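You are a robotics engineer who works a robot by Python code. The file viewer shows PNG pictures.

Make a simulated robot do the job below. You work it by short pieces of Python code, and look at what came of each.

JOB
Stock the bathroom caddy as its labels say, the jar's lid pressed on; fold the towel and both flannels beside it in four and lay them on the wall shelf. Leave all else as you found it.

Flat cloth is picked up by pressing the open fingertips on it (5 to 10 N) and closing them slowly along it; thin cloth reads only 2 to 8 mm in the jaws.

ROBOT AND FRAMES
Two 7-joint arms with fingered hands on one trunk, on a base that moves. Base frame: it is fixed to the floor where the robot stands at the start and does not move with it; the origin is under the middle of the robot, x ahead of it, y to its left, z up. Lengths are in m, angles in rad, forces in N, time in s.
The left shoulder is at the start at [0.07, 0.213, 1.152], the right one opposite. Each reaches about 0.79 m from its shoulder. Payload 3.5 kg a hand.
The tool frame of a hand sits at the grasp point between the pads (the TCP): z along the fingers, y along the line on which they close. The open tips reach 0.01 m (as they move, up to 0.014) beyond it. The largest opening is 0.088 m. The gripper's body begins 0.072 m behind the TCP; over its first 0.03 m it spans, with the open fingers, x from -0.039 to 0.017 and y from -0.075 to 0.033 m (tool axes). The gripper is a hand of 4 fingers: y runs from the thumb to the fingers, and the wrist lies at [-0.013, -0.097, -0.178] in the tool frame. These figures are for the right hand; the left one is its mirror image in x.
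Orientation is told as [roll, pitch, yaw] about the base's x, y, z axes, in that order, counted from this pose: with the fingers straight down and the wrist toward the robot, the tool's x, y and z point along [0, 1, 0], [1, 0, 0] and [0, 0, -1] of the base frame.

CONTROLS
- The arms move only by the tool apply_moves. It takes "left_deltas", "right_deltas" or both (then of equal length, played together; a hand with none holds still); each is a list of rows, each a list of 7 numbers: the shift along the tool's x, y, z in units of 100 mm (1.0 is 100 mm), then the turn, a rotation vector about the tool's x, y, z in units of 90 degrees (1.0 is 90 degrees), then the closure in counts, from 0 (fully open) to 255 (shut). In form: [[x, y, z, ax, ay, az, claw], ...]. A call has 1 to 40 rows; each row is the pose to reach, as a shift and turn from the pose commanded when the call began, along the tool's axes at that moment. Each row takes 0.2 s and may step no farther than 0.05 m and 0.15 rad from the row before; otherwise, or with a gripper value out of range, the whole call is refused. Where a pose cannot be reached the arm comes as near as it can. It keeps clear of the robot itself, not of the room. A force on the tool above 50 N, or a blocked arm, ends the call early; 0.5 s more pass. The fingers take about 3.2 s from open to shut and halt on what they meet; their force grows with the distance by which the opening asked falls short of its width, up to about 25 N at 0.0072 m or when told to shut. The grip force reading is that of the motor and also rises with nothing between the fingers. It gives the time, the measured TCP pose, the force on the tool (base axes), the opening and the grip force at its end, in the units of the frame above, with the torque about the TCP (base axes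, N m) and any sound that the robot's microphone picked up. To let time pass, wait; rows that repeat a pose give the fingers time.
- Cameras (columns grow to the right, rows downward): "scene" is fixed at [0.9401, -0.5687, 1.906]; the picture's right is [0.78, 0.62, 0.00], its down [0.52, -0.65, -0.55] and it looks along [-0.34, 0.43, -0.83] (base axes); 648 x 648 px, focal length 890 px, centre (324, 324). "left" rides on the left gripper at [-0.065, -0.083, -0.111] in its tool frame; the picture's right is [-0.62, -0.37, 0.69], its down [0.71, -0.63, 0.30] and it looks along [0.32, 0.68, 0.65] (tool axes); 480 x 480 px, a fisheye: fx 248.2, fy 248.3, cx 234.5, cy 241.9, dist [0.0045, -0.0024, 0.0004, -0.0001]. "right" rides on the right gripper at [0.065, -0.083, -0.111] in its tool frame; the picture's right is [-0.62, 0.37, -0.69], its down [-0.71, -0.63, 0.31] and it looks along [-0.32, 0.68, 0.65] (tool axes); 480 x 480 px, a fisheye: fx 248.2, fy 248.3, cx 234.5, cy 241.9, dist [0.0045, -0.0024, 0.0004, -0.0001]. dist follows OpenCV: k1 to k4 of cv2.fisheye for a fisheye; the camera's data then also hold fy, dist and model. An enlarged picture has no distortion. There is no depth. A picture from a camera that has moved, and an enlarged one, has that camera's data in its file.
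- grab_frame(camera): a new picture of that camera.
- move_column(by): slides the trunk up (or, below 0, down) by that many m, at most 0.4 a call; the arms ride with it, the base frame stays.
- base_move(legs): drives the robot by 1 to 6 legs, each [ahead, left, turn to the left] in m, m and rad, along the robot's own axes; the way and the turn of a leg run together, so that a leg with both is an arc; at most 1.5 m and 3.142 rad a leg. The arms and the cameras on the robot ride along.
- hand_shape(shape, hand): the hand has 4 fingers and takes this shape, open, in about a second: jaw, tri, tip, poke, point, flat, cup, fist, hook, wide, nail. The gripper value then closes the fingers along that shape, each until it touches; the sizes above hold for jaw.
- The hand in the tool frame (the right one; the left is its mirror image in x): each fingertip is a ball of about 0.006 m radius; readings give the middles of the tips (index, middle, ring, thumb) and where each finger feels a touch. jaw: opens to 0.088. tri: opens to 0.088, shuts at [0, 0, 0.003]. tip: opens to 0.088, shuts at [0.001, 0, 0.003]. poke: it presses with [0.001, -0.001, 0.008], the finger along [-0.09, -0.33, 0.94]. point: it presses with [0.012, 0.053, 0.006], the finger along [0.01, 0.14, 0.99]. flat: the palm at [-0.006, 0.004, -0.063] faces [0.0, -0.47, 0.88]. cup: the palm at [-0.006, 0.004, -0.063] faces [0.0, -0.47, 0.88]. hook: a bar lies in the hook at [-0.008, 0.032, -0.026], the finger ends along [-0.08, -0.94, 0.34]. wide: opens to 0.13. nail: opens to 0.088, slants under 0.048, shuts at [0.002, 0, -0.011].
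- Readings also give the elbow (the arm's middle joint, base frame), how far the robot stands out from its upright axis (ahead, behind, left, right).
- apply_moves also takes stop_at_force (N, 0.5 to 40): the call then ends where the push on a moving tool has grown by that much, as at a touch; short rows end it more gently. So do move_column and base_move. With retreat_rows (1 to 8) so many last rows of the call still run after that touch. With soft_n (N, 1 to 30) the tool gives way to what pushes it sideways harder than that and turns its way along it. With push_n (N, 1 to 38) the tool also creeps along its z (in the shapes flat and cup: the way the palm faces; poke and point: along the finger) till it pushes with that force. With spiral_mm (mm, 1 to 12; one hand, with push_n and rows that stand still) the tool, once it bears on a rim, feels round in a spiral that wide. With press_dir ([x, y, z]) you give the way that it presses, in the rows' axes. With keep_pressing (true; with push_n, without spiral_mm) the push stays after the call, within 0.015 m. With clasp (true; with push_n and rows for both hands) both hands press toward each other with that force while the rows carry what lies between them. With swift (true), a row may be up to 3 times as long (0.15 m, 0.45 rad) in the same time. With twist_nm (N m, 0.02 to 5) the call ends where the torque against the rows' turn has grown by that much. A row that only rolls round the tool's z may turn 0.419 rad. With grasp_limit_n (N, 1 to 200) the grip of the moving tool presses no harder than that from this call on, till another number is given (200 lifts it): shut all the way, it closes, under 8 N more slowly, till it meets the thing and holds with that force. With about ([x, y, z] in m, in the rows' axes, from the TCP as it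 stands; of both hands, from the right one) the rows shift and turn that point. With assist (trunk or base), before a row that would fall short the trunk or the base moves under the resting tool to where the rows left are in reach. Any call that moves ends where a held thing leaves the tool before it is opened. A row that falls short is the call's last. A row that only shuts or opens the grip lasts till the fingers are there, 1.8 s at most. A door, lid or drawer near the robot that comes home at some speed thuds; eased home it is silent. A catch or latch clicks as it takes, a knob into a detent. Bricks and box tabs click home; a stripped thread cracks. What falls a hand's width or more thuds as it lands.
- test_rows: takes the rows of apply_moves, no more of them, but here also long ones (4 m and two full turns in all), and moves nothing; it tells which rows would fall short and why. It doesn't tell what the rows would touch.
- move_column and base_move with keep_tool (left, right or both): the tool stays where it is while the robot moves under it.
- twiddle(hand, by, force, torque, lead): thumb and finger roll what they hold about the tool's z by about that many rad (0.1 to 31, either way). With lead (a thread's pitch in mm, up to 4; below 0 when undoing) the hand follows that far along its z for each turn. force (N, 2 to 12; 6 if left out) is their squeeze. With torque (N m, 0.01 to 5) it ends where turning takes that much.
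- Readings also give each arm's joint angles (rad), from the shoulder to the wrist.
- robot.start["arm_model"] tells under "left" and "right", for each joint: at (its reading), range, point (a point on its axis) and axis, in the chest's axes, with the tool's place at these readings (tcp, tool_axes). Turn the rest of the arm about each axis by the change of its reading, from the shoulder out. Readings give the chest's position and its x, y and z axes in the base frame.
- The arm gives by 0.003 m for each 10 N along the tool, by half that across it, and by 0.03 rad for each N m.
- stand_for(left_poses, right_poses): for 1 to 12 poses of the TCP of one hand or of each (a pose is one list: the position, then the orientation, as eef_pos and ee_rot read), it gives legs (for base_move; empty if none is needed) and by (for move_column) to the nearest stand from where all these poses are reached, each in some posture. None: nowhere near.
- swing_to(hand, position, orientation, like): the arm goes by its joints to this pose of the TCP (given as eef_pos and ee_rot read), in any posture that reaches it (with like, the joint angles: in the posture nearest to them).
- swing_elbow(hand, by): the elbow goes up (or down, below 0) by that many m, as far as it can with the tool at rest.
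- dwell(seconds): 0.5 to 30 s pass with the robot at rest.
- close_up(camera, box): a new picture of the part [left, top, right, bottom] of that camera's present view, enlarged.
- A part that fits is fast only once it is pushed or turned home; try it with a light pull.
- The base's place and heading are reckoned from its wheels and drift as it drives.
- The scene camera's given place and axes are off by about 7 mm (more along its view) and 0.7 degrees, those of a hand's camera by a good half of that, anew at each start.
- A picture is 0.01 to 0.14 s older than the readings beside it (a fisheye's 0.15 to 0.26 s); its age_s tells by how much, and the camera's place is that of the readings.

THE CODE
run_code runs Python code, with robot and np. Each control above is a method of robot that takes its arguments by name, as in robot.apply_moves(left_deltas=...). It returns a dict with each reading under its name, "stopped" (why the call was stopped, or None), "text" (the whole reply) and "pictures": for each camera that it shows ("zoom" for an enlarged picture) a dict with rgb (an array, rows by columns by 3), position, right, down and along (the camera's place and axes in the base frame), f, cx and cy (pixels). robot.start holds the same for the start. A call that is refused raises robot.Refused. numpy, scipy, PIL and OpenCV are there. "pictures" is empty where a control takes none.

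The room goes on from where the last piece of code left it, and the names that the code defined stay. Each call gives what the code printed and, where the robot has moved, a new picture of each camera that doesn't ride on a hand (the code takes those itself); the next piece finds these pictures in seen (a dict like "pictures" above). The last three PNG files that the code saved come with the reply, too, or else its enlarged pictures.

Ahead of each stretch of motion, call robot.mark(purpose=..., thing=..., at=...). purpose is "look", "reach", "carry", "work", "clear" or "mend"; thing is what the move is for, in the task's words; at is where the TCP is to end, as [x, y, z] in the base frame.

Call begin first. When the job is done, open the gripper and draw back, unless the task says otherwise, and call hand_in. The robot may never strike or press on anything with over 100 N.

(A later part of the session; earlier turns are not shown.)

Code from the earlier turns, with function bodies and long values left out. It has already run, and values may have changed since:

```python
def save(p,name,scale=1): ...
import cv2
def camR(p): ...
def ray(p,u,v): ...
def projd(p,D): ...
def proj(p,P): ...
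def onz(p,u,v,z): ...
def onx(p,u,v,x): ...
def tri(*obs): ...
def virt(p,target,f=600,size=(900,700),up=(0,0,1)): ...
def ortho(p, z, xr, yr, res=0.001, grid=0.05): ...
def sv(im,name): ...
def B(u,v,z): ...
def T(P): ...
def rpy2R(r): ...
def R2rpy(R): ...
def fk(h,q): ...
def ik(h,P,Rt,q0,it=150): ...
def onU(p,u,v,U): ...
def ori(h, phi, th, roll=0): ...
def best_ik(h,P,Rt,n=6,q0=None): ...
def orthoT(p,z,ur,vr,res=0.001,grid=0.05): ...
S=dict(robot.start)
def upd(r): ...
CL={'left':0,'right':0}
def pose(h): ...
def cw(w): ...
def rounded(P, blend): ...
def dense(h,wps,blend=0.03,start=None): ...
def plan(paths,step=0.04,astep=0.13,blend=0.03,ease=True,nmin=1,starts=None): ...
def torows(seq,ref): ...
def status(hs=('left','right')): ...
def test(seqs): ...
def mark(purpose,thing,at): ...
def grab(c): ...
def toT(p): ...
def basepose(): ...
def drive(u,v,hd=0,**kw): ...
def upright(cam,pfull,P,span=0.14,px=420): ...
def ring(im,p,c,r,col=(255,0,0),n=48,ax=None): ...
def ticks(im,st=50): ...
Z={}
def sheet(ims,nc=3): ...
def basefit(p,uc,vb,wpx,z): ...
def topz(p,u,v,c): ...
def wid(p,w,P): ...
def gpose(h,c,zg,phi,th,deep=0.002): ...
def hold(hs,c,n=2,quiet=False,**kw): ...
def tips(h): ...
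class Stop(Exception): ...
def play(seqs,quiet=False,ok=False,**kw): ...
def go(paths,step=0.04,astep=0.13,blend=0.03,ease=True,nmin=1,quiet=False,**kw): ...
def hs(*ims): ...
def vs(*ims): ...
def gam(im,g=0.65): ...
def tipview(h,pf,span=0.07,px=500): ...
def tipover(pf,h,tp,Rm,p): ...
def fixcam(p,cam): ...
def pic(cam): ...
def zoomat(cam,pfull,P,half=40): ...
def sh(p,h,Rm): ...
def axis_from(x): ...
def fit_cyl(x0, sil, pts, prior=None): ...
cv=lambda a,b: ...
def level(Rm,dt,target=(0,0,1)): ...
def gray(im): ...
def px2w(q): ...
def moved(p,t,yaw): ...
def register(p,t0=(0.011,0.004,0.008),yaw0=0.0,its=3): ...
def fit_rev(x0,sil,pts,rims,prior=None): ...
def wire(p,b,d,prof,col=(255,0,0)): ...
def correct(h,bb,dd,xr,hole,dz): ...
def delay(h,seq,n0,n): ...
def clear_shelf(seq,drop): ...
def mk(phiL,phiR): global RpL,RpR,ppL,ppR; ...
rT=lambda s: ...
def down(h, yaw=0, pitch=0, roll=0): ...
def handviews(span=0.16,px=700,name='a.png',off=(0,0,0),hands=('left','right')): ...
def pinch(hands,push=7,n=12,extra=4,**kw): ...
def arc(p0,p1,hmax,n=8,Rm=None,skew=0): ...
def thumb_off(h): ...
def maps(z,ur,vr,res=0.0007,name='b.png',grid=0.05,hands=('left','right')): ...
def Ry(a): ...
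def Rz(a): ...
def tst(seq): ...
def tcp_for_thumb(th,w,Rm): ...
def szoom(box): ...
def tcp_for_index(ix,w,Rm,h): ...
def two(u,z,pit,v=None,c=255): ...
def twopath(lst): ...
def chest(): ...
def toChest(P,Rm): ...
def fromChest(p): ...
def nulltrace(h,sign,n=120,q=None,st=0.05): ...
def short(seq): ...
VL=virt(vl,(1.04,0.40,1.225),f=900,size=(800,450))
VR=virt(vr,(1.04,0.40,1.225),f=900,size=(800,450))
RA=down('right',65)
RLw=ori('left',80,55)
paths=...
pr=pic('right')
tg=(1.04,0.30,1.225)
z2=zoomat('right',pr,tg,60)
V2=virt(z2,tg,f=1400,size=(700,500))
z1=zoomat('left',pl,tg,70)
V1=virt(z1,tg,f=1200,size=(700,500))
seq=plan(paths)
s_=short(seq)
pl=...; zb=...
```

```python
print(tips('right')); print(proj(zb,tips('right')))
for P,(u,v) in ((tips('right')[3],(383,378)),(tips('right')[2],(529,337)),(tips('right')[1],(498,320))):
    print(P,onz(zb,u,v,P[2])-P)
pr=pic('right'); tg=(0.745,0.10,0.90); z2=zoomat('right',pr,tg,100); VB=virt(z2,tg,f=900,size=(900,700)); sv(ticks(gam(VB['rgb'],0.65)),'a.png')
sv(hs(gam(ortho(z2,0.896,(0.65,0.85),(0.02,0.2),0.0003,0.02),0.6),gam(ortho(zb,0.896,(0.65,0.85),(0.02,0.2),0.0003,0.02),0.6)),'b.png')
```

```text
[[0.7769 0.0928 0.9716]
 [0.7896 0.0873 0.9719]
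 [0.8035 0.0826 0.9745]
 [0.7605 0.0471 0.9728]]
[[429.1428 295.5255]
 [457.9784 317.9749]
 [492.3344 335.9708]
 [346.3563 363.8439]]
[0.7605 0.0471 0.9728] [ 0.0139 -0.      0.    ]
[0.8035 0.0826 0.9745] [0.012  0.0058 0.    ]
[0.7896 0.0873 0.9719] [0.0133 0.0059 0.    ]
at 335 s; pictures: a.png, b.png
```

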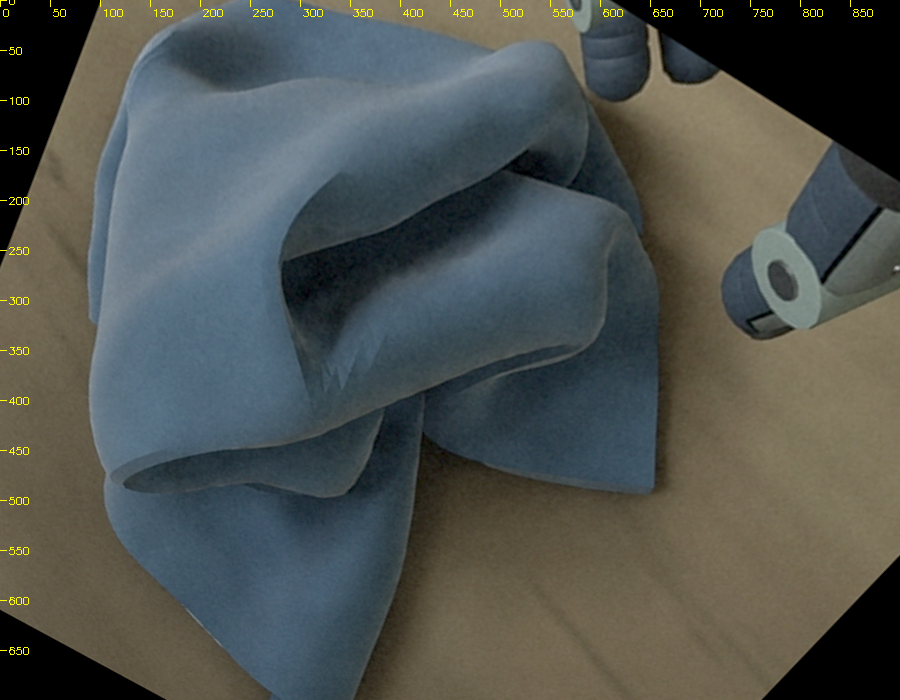

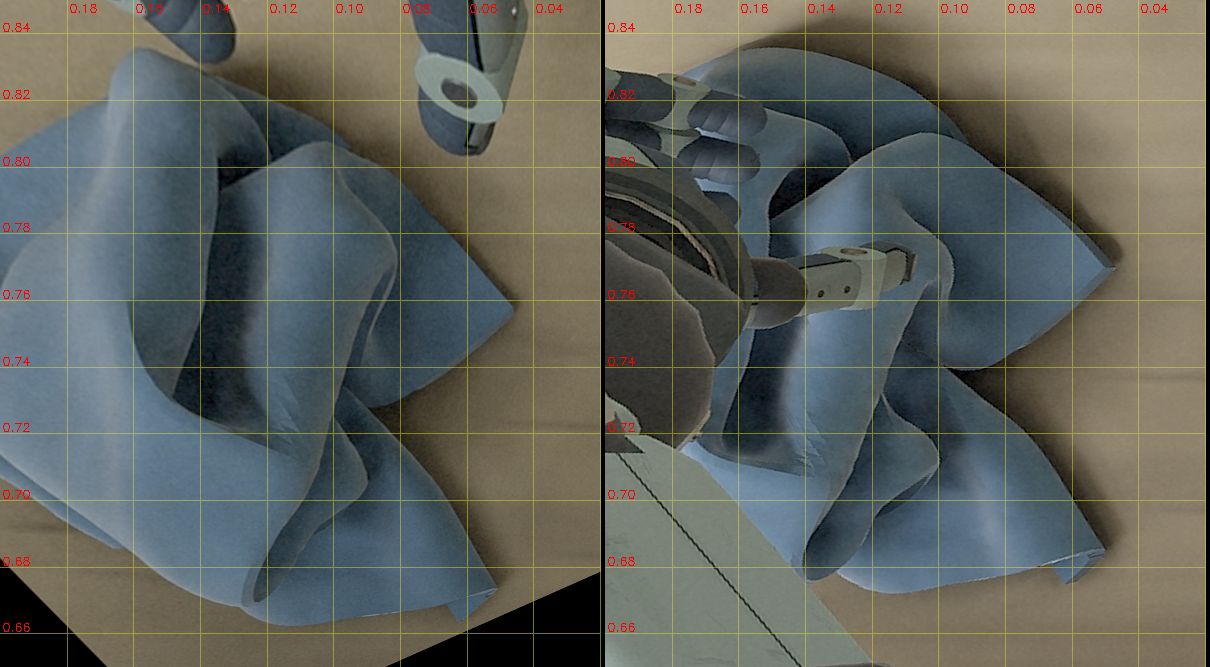

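```python
SOFF=np.array([0.014,0.017,0.007])
def scene():
    p=pic('scene'); p['position']=p['position']-SOFF; return p
ps=scene()
print('tumbler rim centre',onz(ps,478,313,0.985),'rim left',onz(ps,487,297,0.985))
print('purple cap',onz(ps,536,340,0.985))
print('caddy corners',onz(ps,446,304,0.905),onz(ps,560,351,0.905))
print('table edge',onz(ps,480,196,0.89),onz(ps,560,56,0.89))
```

```text
tumbler rim centre [ 0.6852 -0.1105  0.985 ] rim left [ 0.686  -0.0826  0.985 ]
purple cap [ 0.7629 -0.1148  0.985 ]
caddy corners [ 0.6307 -0.0609  0.905 ] [ 0.7931 -0.0607  0.905 ]
table edge [0.595  0.1554 0.89  ] [0.5963 0.512  0.89  ]
at 335 s; pictures: none, as the robot has not moved
```

```python
h='right'; Rd=down(h,15)
mark('reach','blue flannel',(0.757,0.056,0.90))
seq=plan({h:[((0.758,0.052,0.94),Rd,cw(0.008)),((0.757,0.055,0.910),Rd,cw(0.004))]},step=0.015); s_=short(seq); print(s_)
if s_=='OK':
    play(seq)
    r=hold(h,CL[h],5,push_n=3.5); print(tips(h),r.get('right_touch'))
    zb=szoom([470,170,648,348]); sv(gam(zb['rgb'],0.6),'c.png'); handviews(0.2,600,'a.png',hands=('right',))
```

```text
OK
right joints allow a turn about the tool's z of: [0.349, -3.491]
right p [0.757  0.0549 0.91  ] z [ 0. -0. -1.] y [0.97 0.26 0.  ] w 0.0058 gf 0.1 F [ 0.4 -0.7  0. ] q [ 1.05  0.89  1.79  1.95  0.87  0.74 -1.18]
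right p [0.7572 0.0554 0.9037] z [ 0. -0. -1.] y [0.97 0.26 0.  ] w 0.0032 gf 0.1 F [ 0.4 -0.5  1.5] q [ 1.04  0.88  1.78  1.94  0.83  0.74 -1.2 ]
[[0.7646 0.0624 0.9008]
 [0.7686 0.0502 0.8992]
 [0.7716 0.0353 0.9039]
 [0.7484 0.0532 0.9011]] None
at 339 s; pictures: scene, c.png, a.png
```

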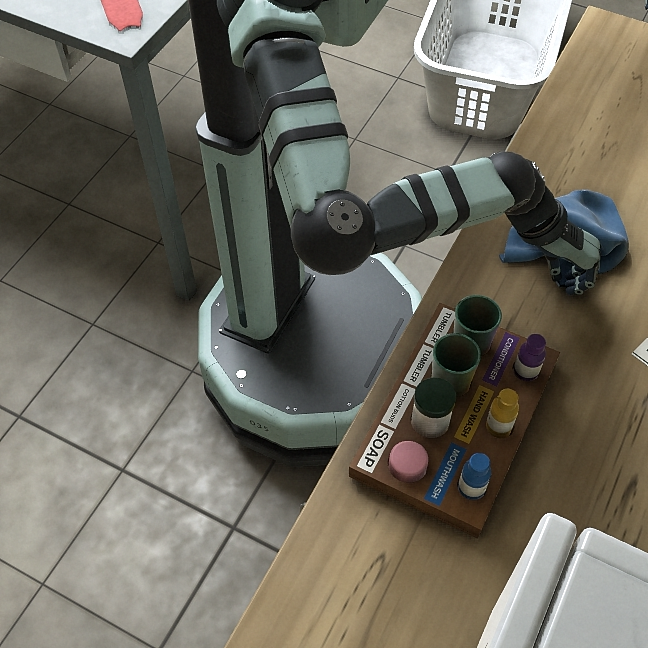

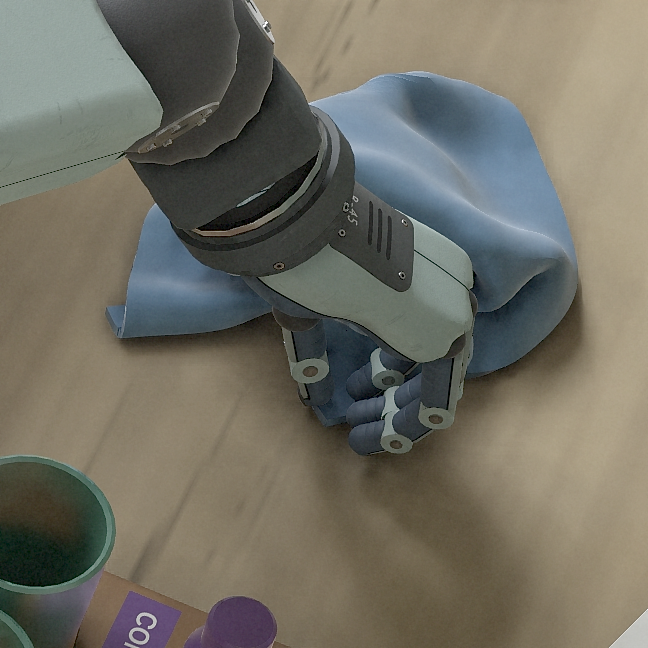

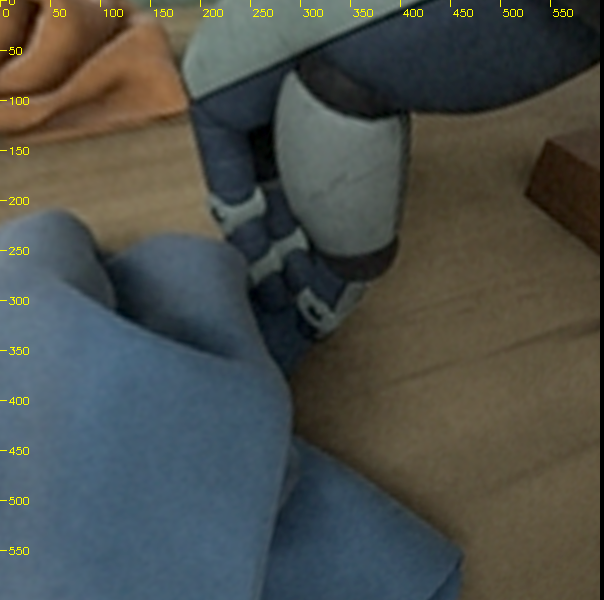

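```python
p0=pose(h)[0]
mark('work','blue flannel',p0+[0.025,-0.046,0])
seq=plan({h:[(p0+[0.025,-0.046,0],Rd,CL[h])]},step=0.008); seq[h]=[(p0,Rd,CL[h])]*3+seq[h]
play(seq,push_n=4)
zb=szoom([470,170,648,348]); sv(gam(zb['rgb'],0.6),'c.png'); handviews(0.2,600,'a.png',hands=('right',))
```

```text
right joints allow a turn about the tool's z of: [0.698, -3.84]
right p [0.783  0.0097 0.9023] z [-0.    0.01 -1.  ] y [0.97 0.26 0.  ] w 0.0026 gf 1.3 F [0.2 0.3 4.9] q [ 1.06  0.96  1.77  1.82  0.74  0.58 -1.34]
at 342 s; pictures: scene, c.png, a.png
```

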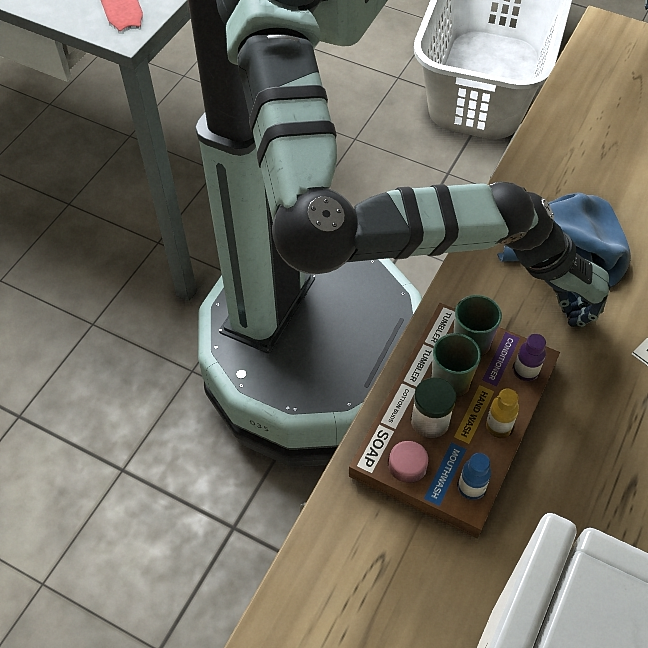

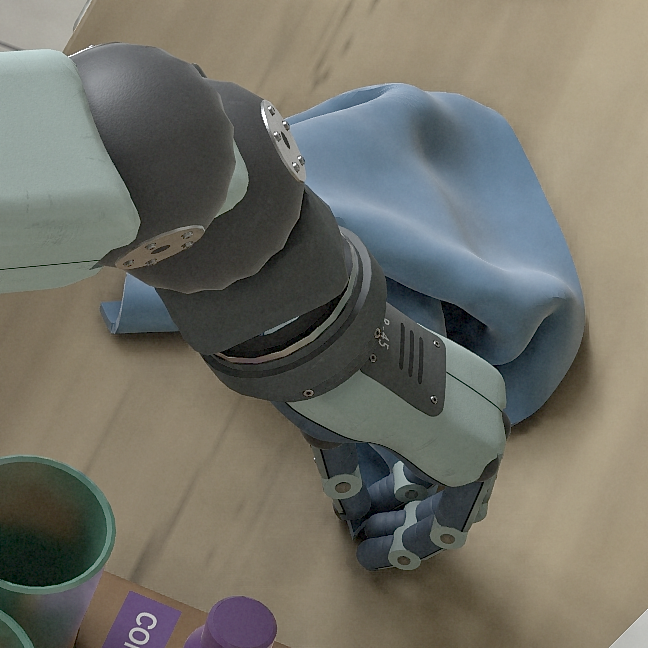

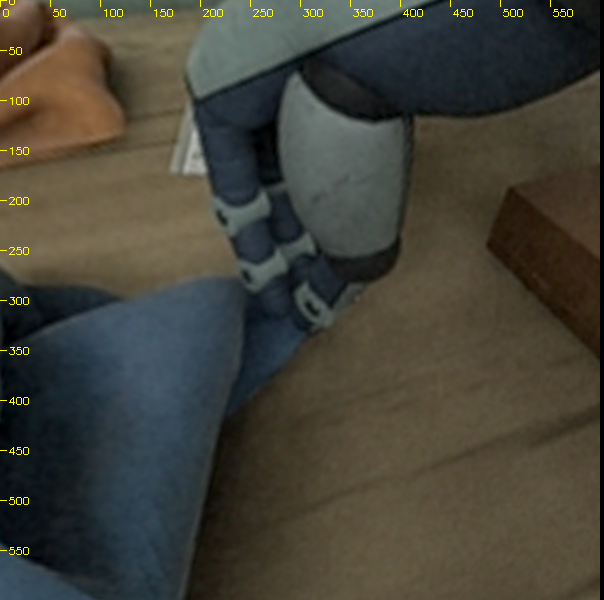

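```python
p0=pose(h)[0]; RA=down(h,65)
mark('reach','blue flannel',(0.79,0.03,0.90))
seq=plan({h:[(p0+[0,0,0.02],Rd,cw(0.012)),((0.787,0.025,0.955),RA,cw(0.044))]},step=0.015); s_=short(seq); print(s_)
if s_=='OK':
    play(seq)
    zb=szoom([470,170,648,348]); sv(gam(zb['rgb'],0.6),'c.png')
    pr=pic('right'); tg=(0.775,0.05,0.90); z2=zoomat('right',pr,tg,100); VB=virt(z2,tg,f=900,size=(900,700)); sv(ticks(gam(VB['rgb'],0.65)),'a.png')
    sv(hs(gam(ortho(z2,0.896,(0.65,0.85),(-0.02,0.16),0.0003,0.02),0.6),gam(ortho(zb,0.896,(0.65,0.85),(-0.02,0.16),0.0003,0.02),0.6)),'b.png')
```

```text
OK
right joints allow a turn about the tool's z of: [1.396, -2.793]
right p [0.7869 0.0246 0.9532] z [-0.   -0.01 -1.  ] y [ 0.42  0.91 -0.  ] w 0.0422 gf 0.0 F [ 0.1 -0.5  0.1] q [ 1.29  0.9   1.72  1.56  0.94 -0.15 -2.08]
at 345 s; pictures: scene, c.png, a.png, b.png
```

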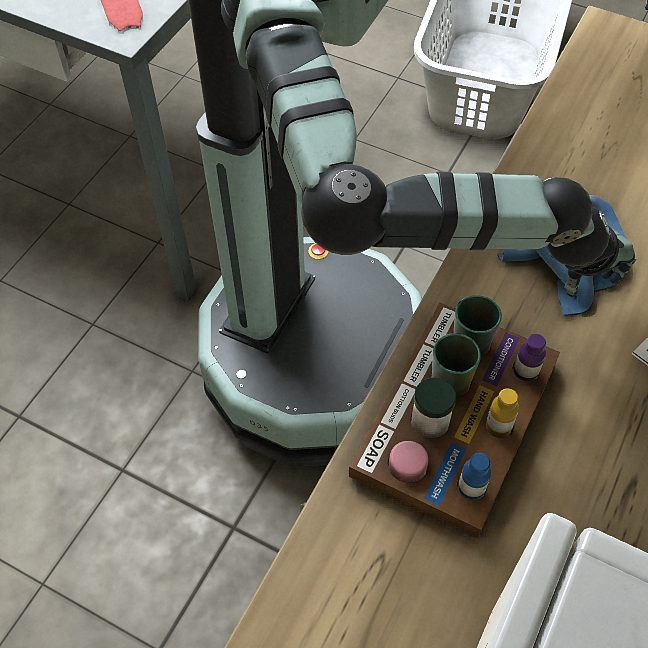

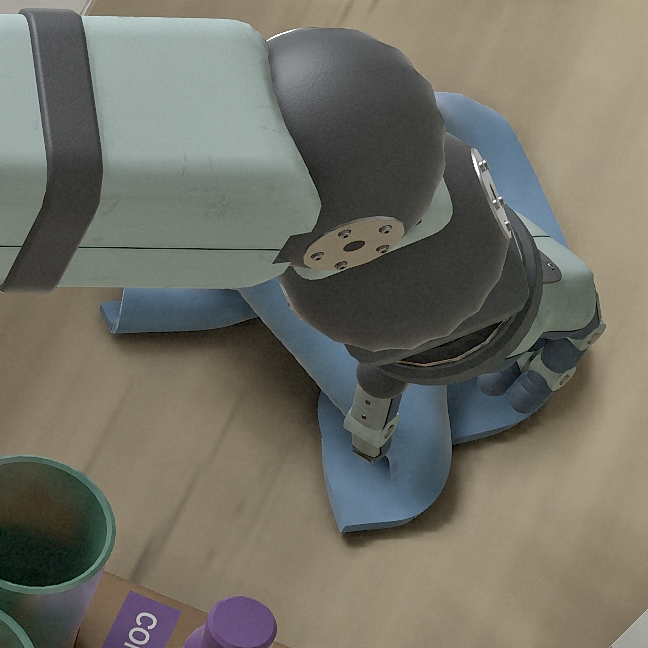

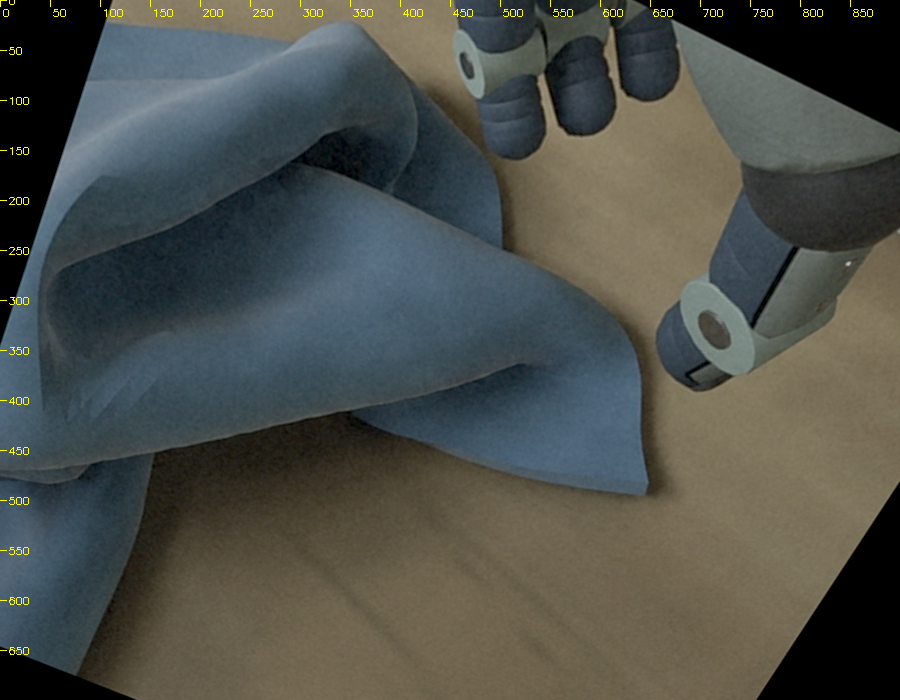

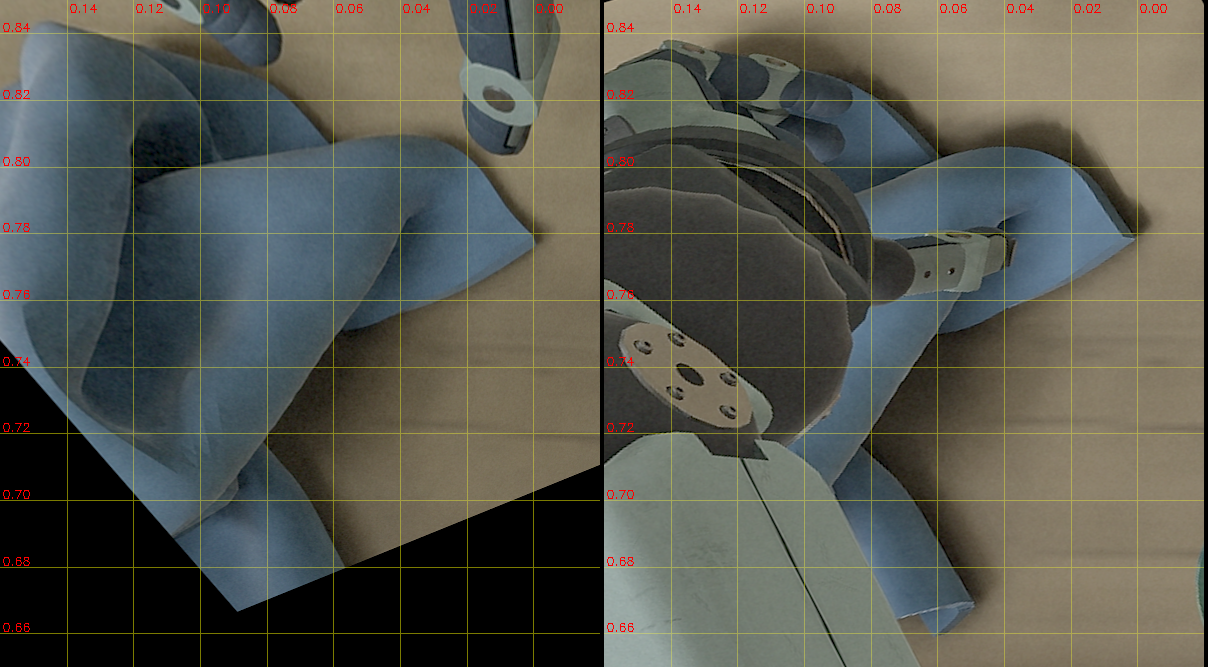

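```python
RA=down(h,72,2)
mark('reach','blue flannel',(0.7875,0.032,0.902))
seq=plan({h:[((0.7875,0.032,0.93),RA,cw(0.038)),((0.7875,0.032,0.909),RA,cw(0.038))]},step=0.015); s_=short(seq); print(s_)
if s_=='OK':
    play(seq)
    r=hold(h,CL[h],7,push_n=6); print(tips(h),r.get('right_touch'))
    handviews(0.16,600,'a.png',hands=('right',))
    zb=szoom([470,170,648,348]); sv(gam(zb['rgb'],0.6),'c.png')
```

```text
OK
right joints allow a turn about the tool's z of: [1.571, -2.793]
right p [0.7873 0.0315 0.9081] z [ 0.01  0.03 -1.  ] y [0.31 0.95 0.03] w 0.0384 gf 0.2 F [ 0.1 -0.6  0.5] q [ 1.21  0.84  1.69  1.42  0.87 -0.24 -2.28]
right p [0.7878 0.0324 0.9046] z [ 0.01  0.04 -1.  ] y [0.31 0.95 0.04] w 0.0365 gf 0.1 F [ 0.2 -1.   6.1] q [ 1.21  0.83  1.68  1.4   0.86 -0.25 -2.29]
[[0.7909 0.0574 0.9023]
 [0.8038 0.0521 0.9013]
 [0.8178 0.0504 0.904 ]
 [0.7796 0.0082 0.9002]] None
at 348 s; pictures: scene, a.png, c.png
```

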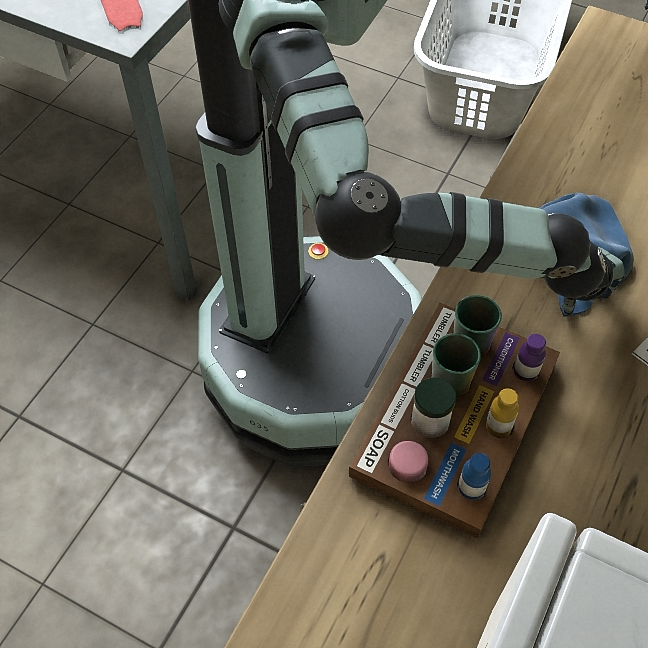

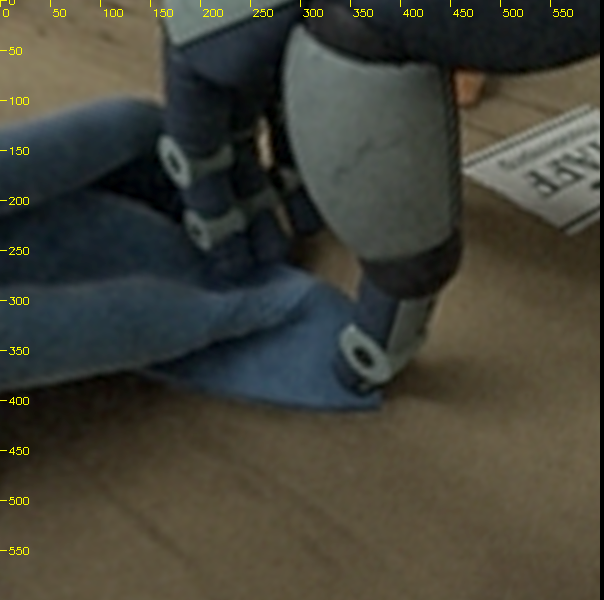

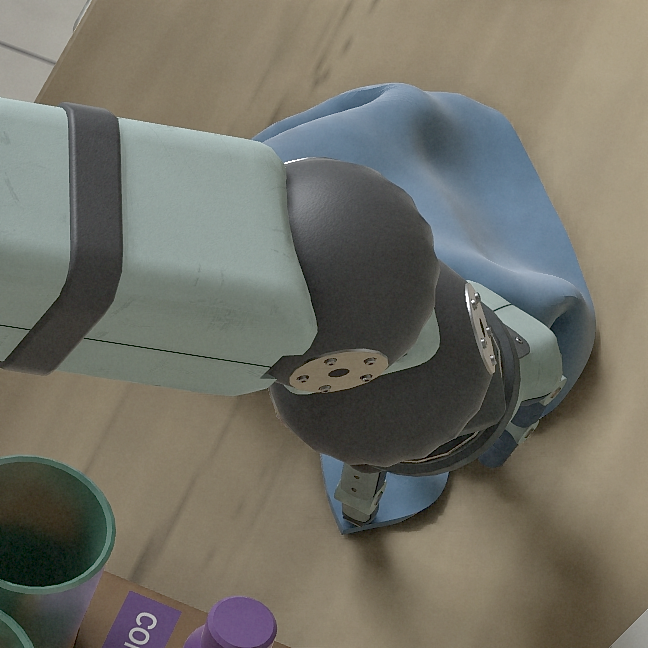

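```python
pinch(['right'],push=6,n=9)
handviews(0.16,600,'a.png',hands=('right',))
```

```text
right [[0.001, 0.0115, 0.003], [-0.009, 0.0073, 0.0023], [-0.0234, 0.0051, 0.0009], [0.0014, -0.0037, -0.0002]] None
None
right p [0.7877 0.0332 0.9035] z [ 0.01  0.03 -1.  ] y [0.31 0.95 0.04] w 0.007 gf 24.9 F [ 0.8 -1.   6.7] q [ 1.21  0.83  1.68  1.4   0.85 -0.25 -2.29]
at 352 s; pictures: scene, a.png
```

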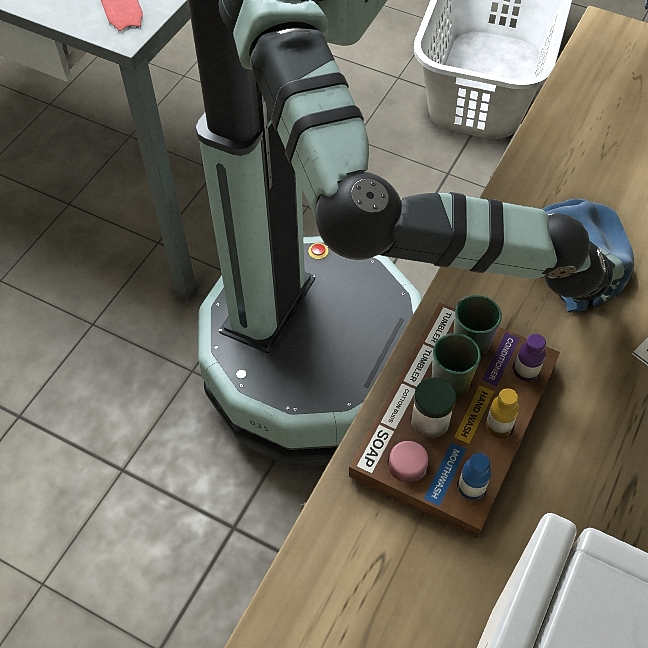

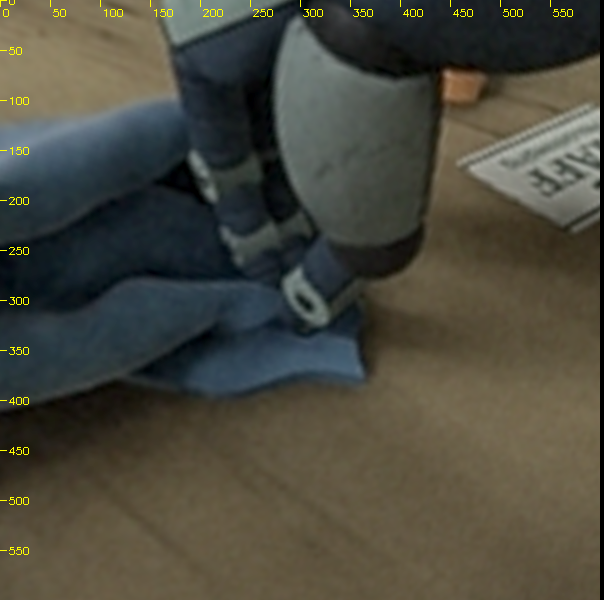

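```python
p0=pose(h)[0]
mark('work','blue flannel',(0.73,0.17,1.28))
seq=plan({h:[(p0+[0,0.004,0.03],RA,255),((0.77,0.09,1.05),down(h,50),255),((0.73,0.17,1.28),down(h,20,10),255)]},step=0.025); s_=short(seq); print(s_)
if s_=='OK':
    play(seq)
    pl=pic('left'); pr=pic('right'); sv(hs(gam(pl['rgb']),gam(pr['rgb'])),'a.png')
    zb=szoom([398,0,648,250]); sv(gam(zb['rgb'],0.6),'c.png')
```

```text
OK
right joints allow a turn about the tool's z of: [1.571, -3.491]
right p [0.7307 0.1688 1.276 ] z [ 0.16  0.06 -0.99] y [0.93 0.34 0.17] w 0.0064 gf 25.0 F [ 0.1 -0.3 -0.6] q [ 2.41  0.55  1.48  2.05  1.24 -0.04 -0.32]
at 359 s; pictures: scene, a.png, c.png
```

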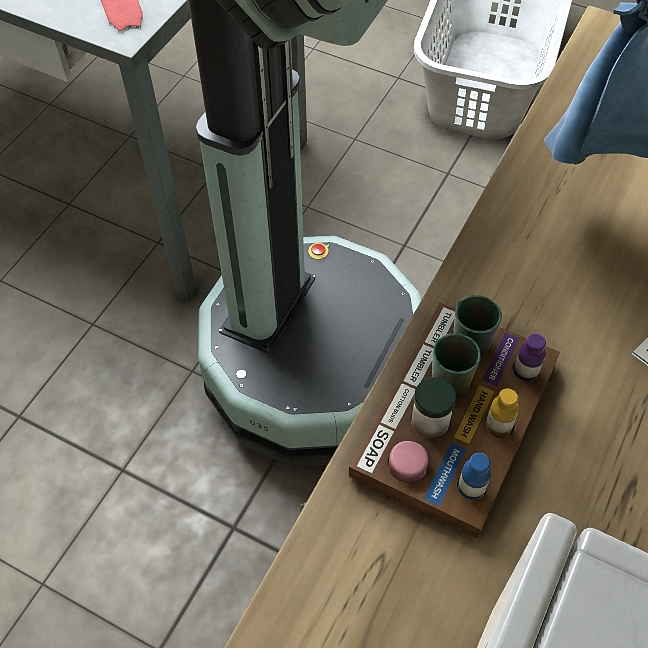

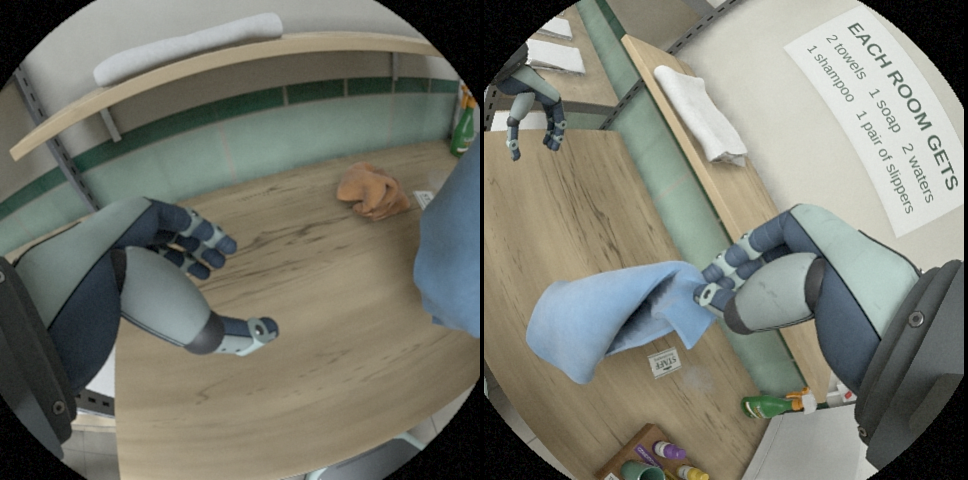

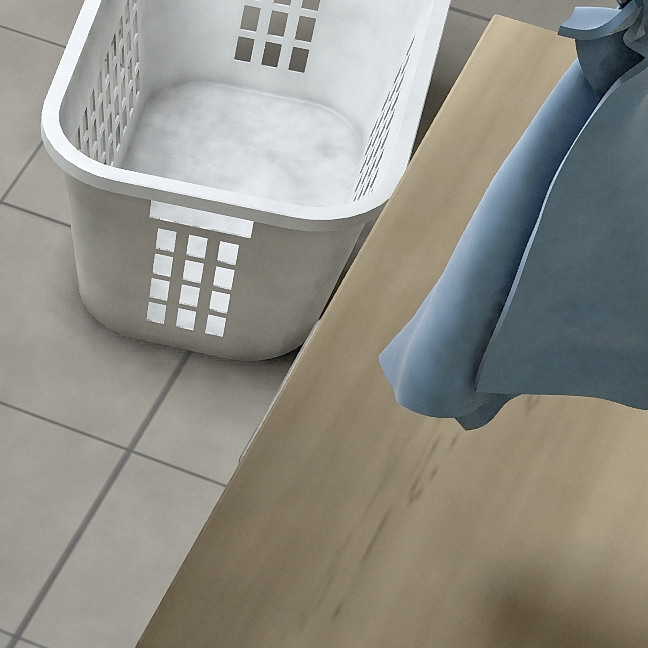

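```python
zb=szoom([528,0,648,190]); print(zb['rgb'].shape)
pr=pic('right'); tg=(0.72,0.17,1.10); z2=zoomat('right',pr,tg,120); VB=virt(z2,tg,f=700,size=(700,750)); 
pl=pic('left'); z3=zoomat('left',pl,(0.74,0.2,1.03),110); VC=virt(z3,(0.74,0.2,1.03),f=700,size=(600,700))
sv(hs(ticks(gam(VB['rgb'],0.8)),ticks(gam(zb['rgb'],0.6)),ticks(gam(VC['rgb'],0.7))),'a.png')
```

```text
(648, 648, 3)
at 361 s; pictures: a.png
```

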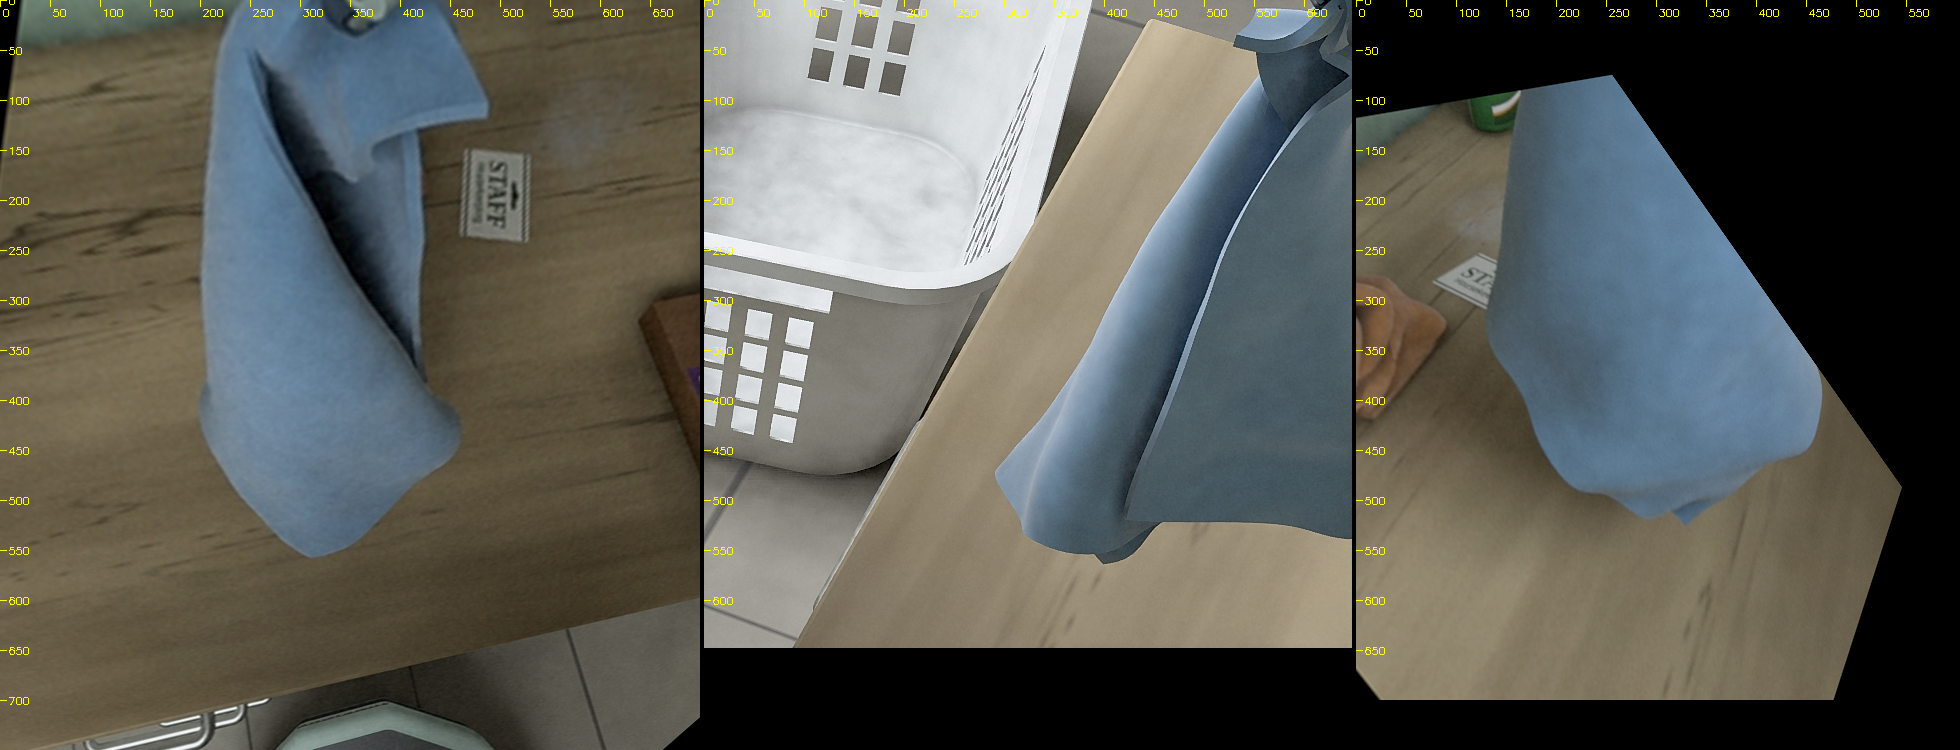

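```python
def epi(src,u,v,dst,im,zs,col=(255,0,0)):
    for z_ in zs:
        P=onz(src,u,v,z_); q=proj(dst,P)
        if 0<=q[0]<im.shape[1] and 0<=q[1]<im.shape[0]:
            cv2.circle(im,(int(q[0]),int(q[1])),2,col,-1); cv2.putText(im,'%.2f'%z_,(int(q[0])+3,int(q[1])),0,0.35,col,1)
i1=gam(VB['rgb'],0.8).copy(); i3=gam(VC['rgb'],0.7).copy()
zs=np.arange(0.92,1.16,0.02)
for (u,v),col in (((425,518),(255,0,0)),((400,563),(255,255,0)),((292,472),(0,255,0))):
    epi(zb,u,v,VB,i1,zs,col); epi(zb,u,v,VC,i3,zs,col)
sv(hs(i1,i3),'a.png')
print('C?',tri((zb,400,563),(VC,330,524)))
print('A tip',tri((zb,532,42),(VB,487,112)))
for z_ in (1.0,1.02,1.04,1.06): print(onz(zb,425,518,z_))
```

```text
C? (array([0.7129, 0.2236, 0.9485]), [0.0057, 0.0057])
A tip (array([0.7035, 0.1455, 1.2626]), [0.0019, 0.0019])
[0.7135 0.1984 1.    ]
[0.7155 0.1773 1.02  ]
[0.7175 0.1562 1.04  ]
[0.7195 0.1351 1.06  ]
at 361 s; pictures: a.png
```

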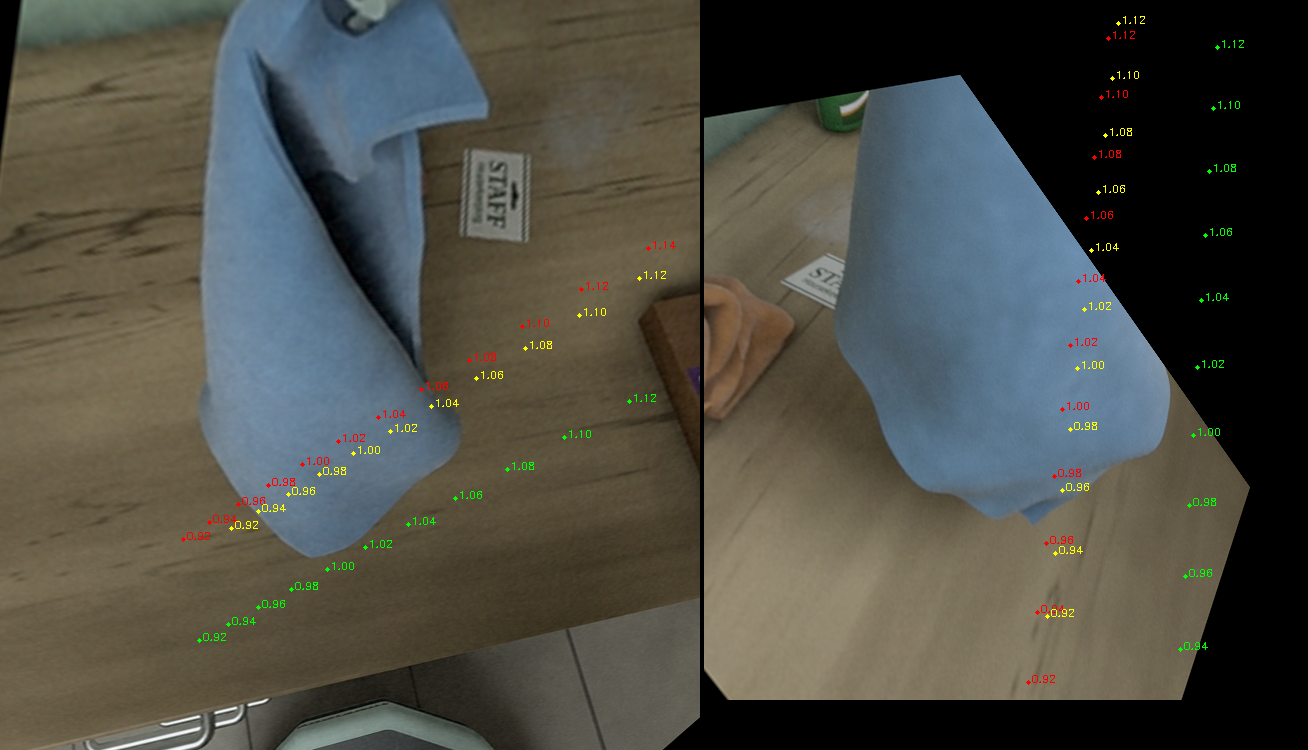

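```python
def yawpath(h,p0,p1,y0,y1,pit,c,n=4):
    return [(np.array(p0)+(np.array(p1)-p0)*f,down(h,y0+(y1-y0)*f,pit),c) for f in np.linspace(0,1,n+1)[1:]]
p0=pose('right')[0]
for y1 in (190,205,220):
    for tgt in ((0.70,0.20,1.276),(0.68,0.16,1.276)):
        seq=plan({'right':yawpath('right',p0,tgt,20,y1,10,255)},astep=0.14)
        print(y1,tgt,short(seq))
for phi in (110,125,140):
    for th in (5,20):
        Rl=ori('left',phi,th); D=np.array([0.695,0.235,1.08])
        seq=plan({'left':[(D-0.09*Rl[:,2]+[0,0,0.05],Rl,cw(0.04)),(D+[0,0,0.05],Rl,cw(0.04)),(D,Rl,cw(0.04))]})
        print(phi,th,short(seq))
```

```text
190 (0.7, 0.2, 1.276) right hand would fall short: row 21.. (row 21..: joint 6 at its end (1 is at the shoulder) /24
190 (0.68, 0.16, 1.276) right hand would fall short: row 22.. (row 22..: joint 6 at its end (1 is at the shoulder) /24
205 (0.7, 0.2, 1.276) right hand would fall short: row 21.. (row 21..: joint 6 at its end (1 is at the shoulder) /26
205 (0.68, 0.16, 1.276) right hand would fall short: row 22.. (row 22..: joint 6 at its end (1 is at the shoulder) /26
220 (0.7, 0.2, 1.276) right hand would fall short: row 20.. (row 20..: joint 6 at its end (1 is at the shoulder) /27
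220 (0.68, 0.16, 1.276) right hand would fall short: row 21.. (row 21..: joint 6 at its end (1 is at the shoulder) /27
110 5 OK
110 20 OK
125 5 OK
125 20 OK
140 5 OK
140 20 OK
at 361 s; pictures: scene
```

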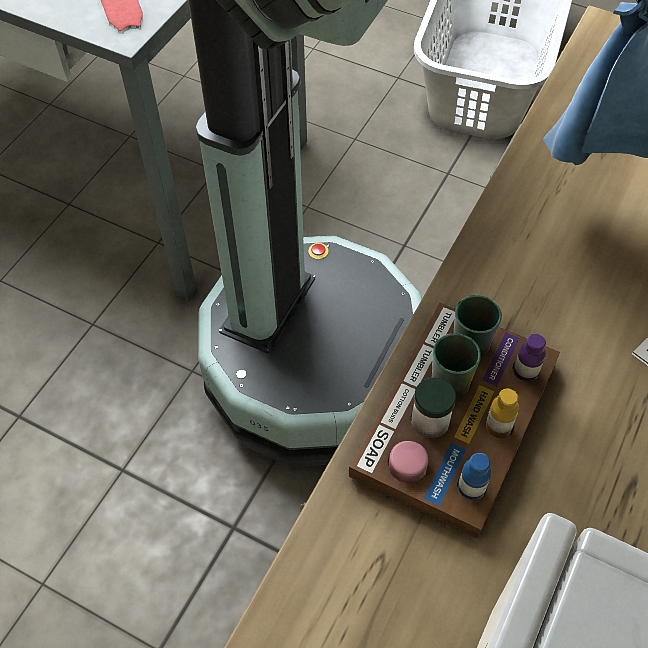

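```python
def yawpath(h,p0,p1,y0,y1,pit0,pit1,c,n=4):
    return [(np.array(p0)+(np.array(p1)-p0)*f,down(h,y0+(y1-y0)*f,pit0+(pit1-pit0)*f),c) for f in np.linspace(0,1,n+1)[1:]]
for y1 in (180,200,215):
  for pit in (0,-12,-25):
    for tgt in ((0.70,0.18,1.23),):
        seq=plan({'right':yawpath('right',p0,tgt,20,y1,10,pit,255)},astep=0.14)
        print(y1,pit,tgt,short(seq))
```

```text
180 0 (0.7, 0.18, 1.23) OK
180 -12 (0.7, 0.18, 1.23) OK
180 -25 (0.7, 0.18, 1.23) OK
200 0 (0.7, 0.18, 1.23) OK
200 -12 (0.7, 0.18, 1.23) OK
200 -25 (0.7, 0.18, 1.23) OK
215 0 (0.7, 0.18, 1.23) right hand would fall short: row 24.. (row 24..: the arm would meet the robot's body /27
215 -12 (0.7, 0.18, 1.23) right hand would fall short: row 24.. (row 24..: the arm would meet the robot's body /27
215 -25 (0.7, 0.18, 1.23) OK
at 361 s; pictures: scene
```

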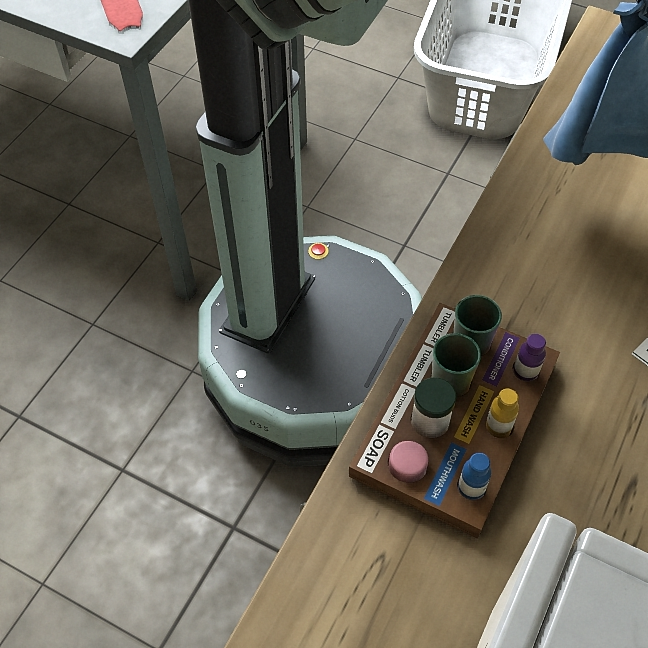

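```python
RL=ori('left',128,10)
paths={'right':yawpath('right',p0,(0.70,0.18,1.235),20,200,10,0,255),'left':[((0.79,0.38,1.09),ori('left',105,30),cw(0.04)),((0.775,0.315,1.085),RL,cw(0.036))]}
seq=plan(paths,astep=0.13); s_=short(seq); print(s_)
mark('reach','blue flannel',(0.70,0.22,1.04))
if s_=='OK':
    play(seq); print(T(S['left_elbow']),T(S['right_elbow']))
```

```text
OK
left joints allow a turn about the tool's z of: [0.698, -2.094]|right joints allow a turn about the tool's z of: [4.538, -0.349]
right p [0.7001 0.1815 1.2357] z [-0. -0. -1.] y [-0.94 -0.34  0.  ] w 0.0022 gf 24.7 F [ 0.4 -0.6  0.2] q [ 2.44 -0.14  0.52  1.2  -0.31 -1.92 -2.6 ]
left p [0.7744 0.3153 1.0845] z [-0.61 -0.78 -0.17] y [ 0.79 -0.61  0.  ] w 0.0371 gf 0.2 F [ 2.9 -3.3  5.6] q [ 1.22  0.83  1.68  1.34  0.39 -1.   -0.72]
[0.5515 0.6294 1.193 ] [0.5459 0.0606 1.4709]
at 367 s; pictures: scene
```

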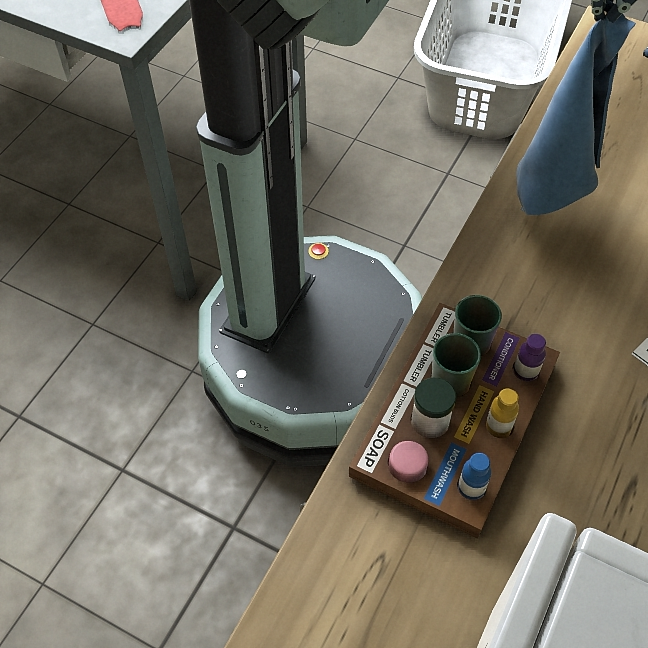

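```python
def views3(tg,fl=600,fr=700,box=(470,0,648,178),name='a.png',half=120):
    global VL,VR,ZS_
    pl=pic('left'); pr=pic('right')
    VL=virt(zoomat('left',pl,tg,half),tg,f=fl,size=(640,700)); VR=virt(zoomat('right',pr,tg,half),tg,f=fr,size=(640,700)); ZS_=szoom(box)
    sv(hs(ticks(gam(VL['rgb'],0.7)),ticks(gam(VR['rgb'],0.7)),ticks(gam(ZS_['rgb'],0.6))),name)
    sv(hs(gam(pl['rgb']),gam(pr['rgb'])),'b.png')
views3((0.705,0.21,1.06),box=(448,20,648,220))
```

```text
at 368 s; pictures: a.png, b.png
```

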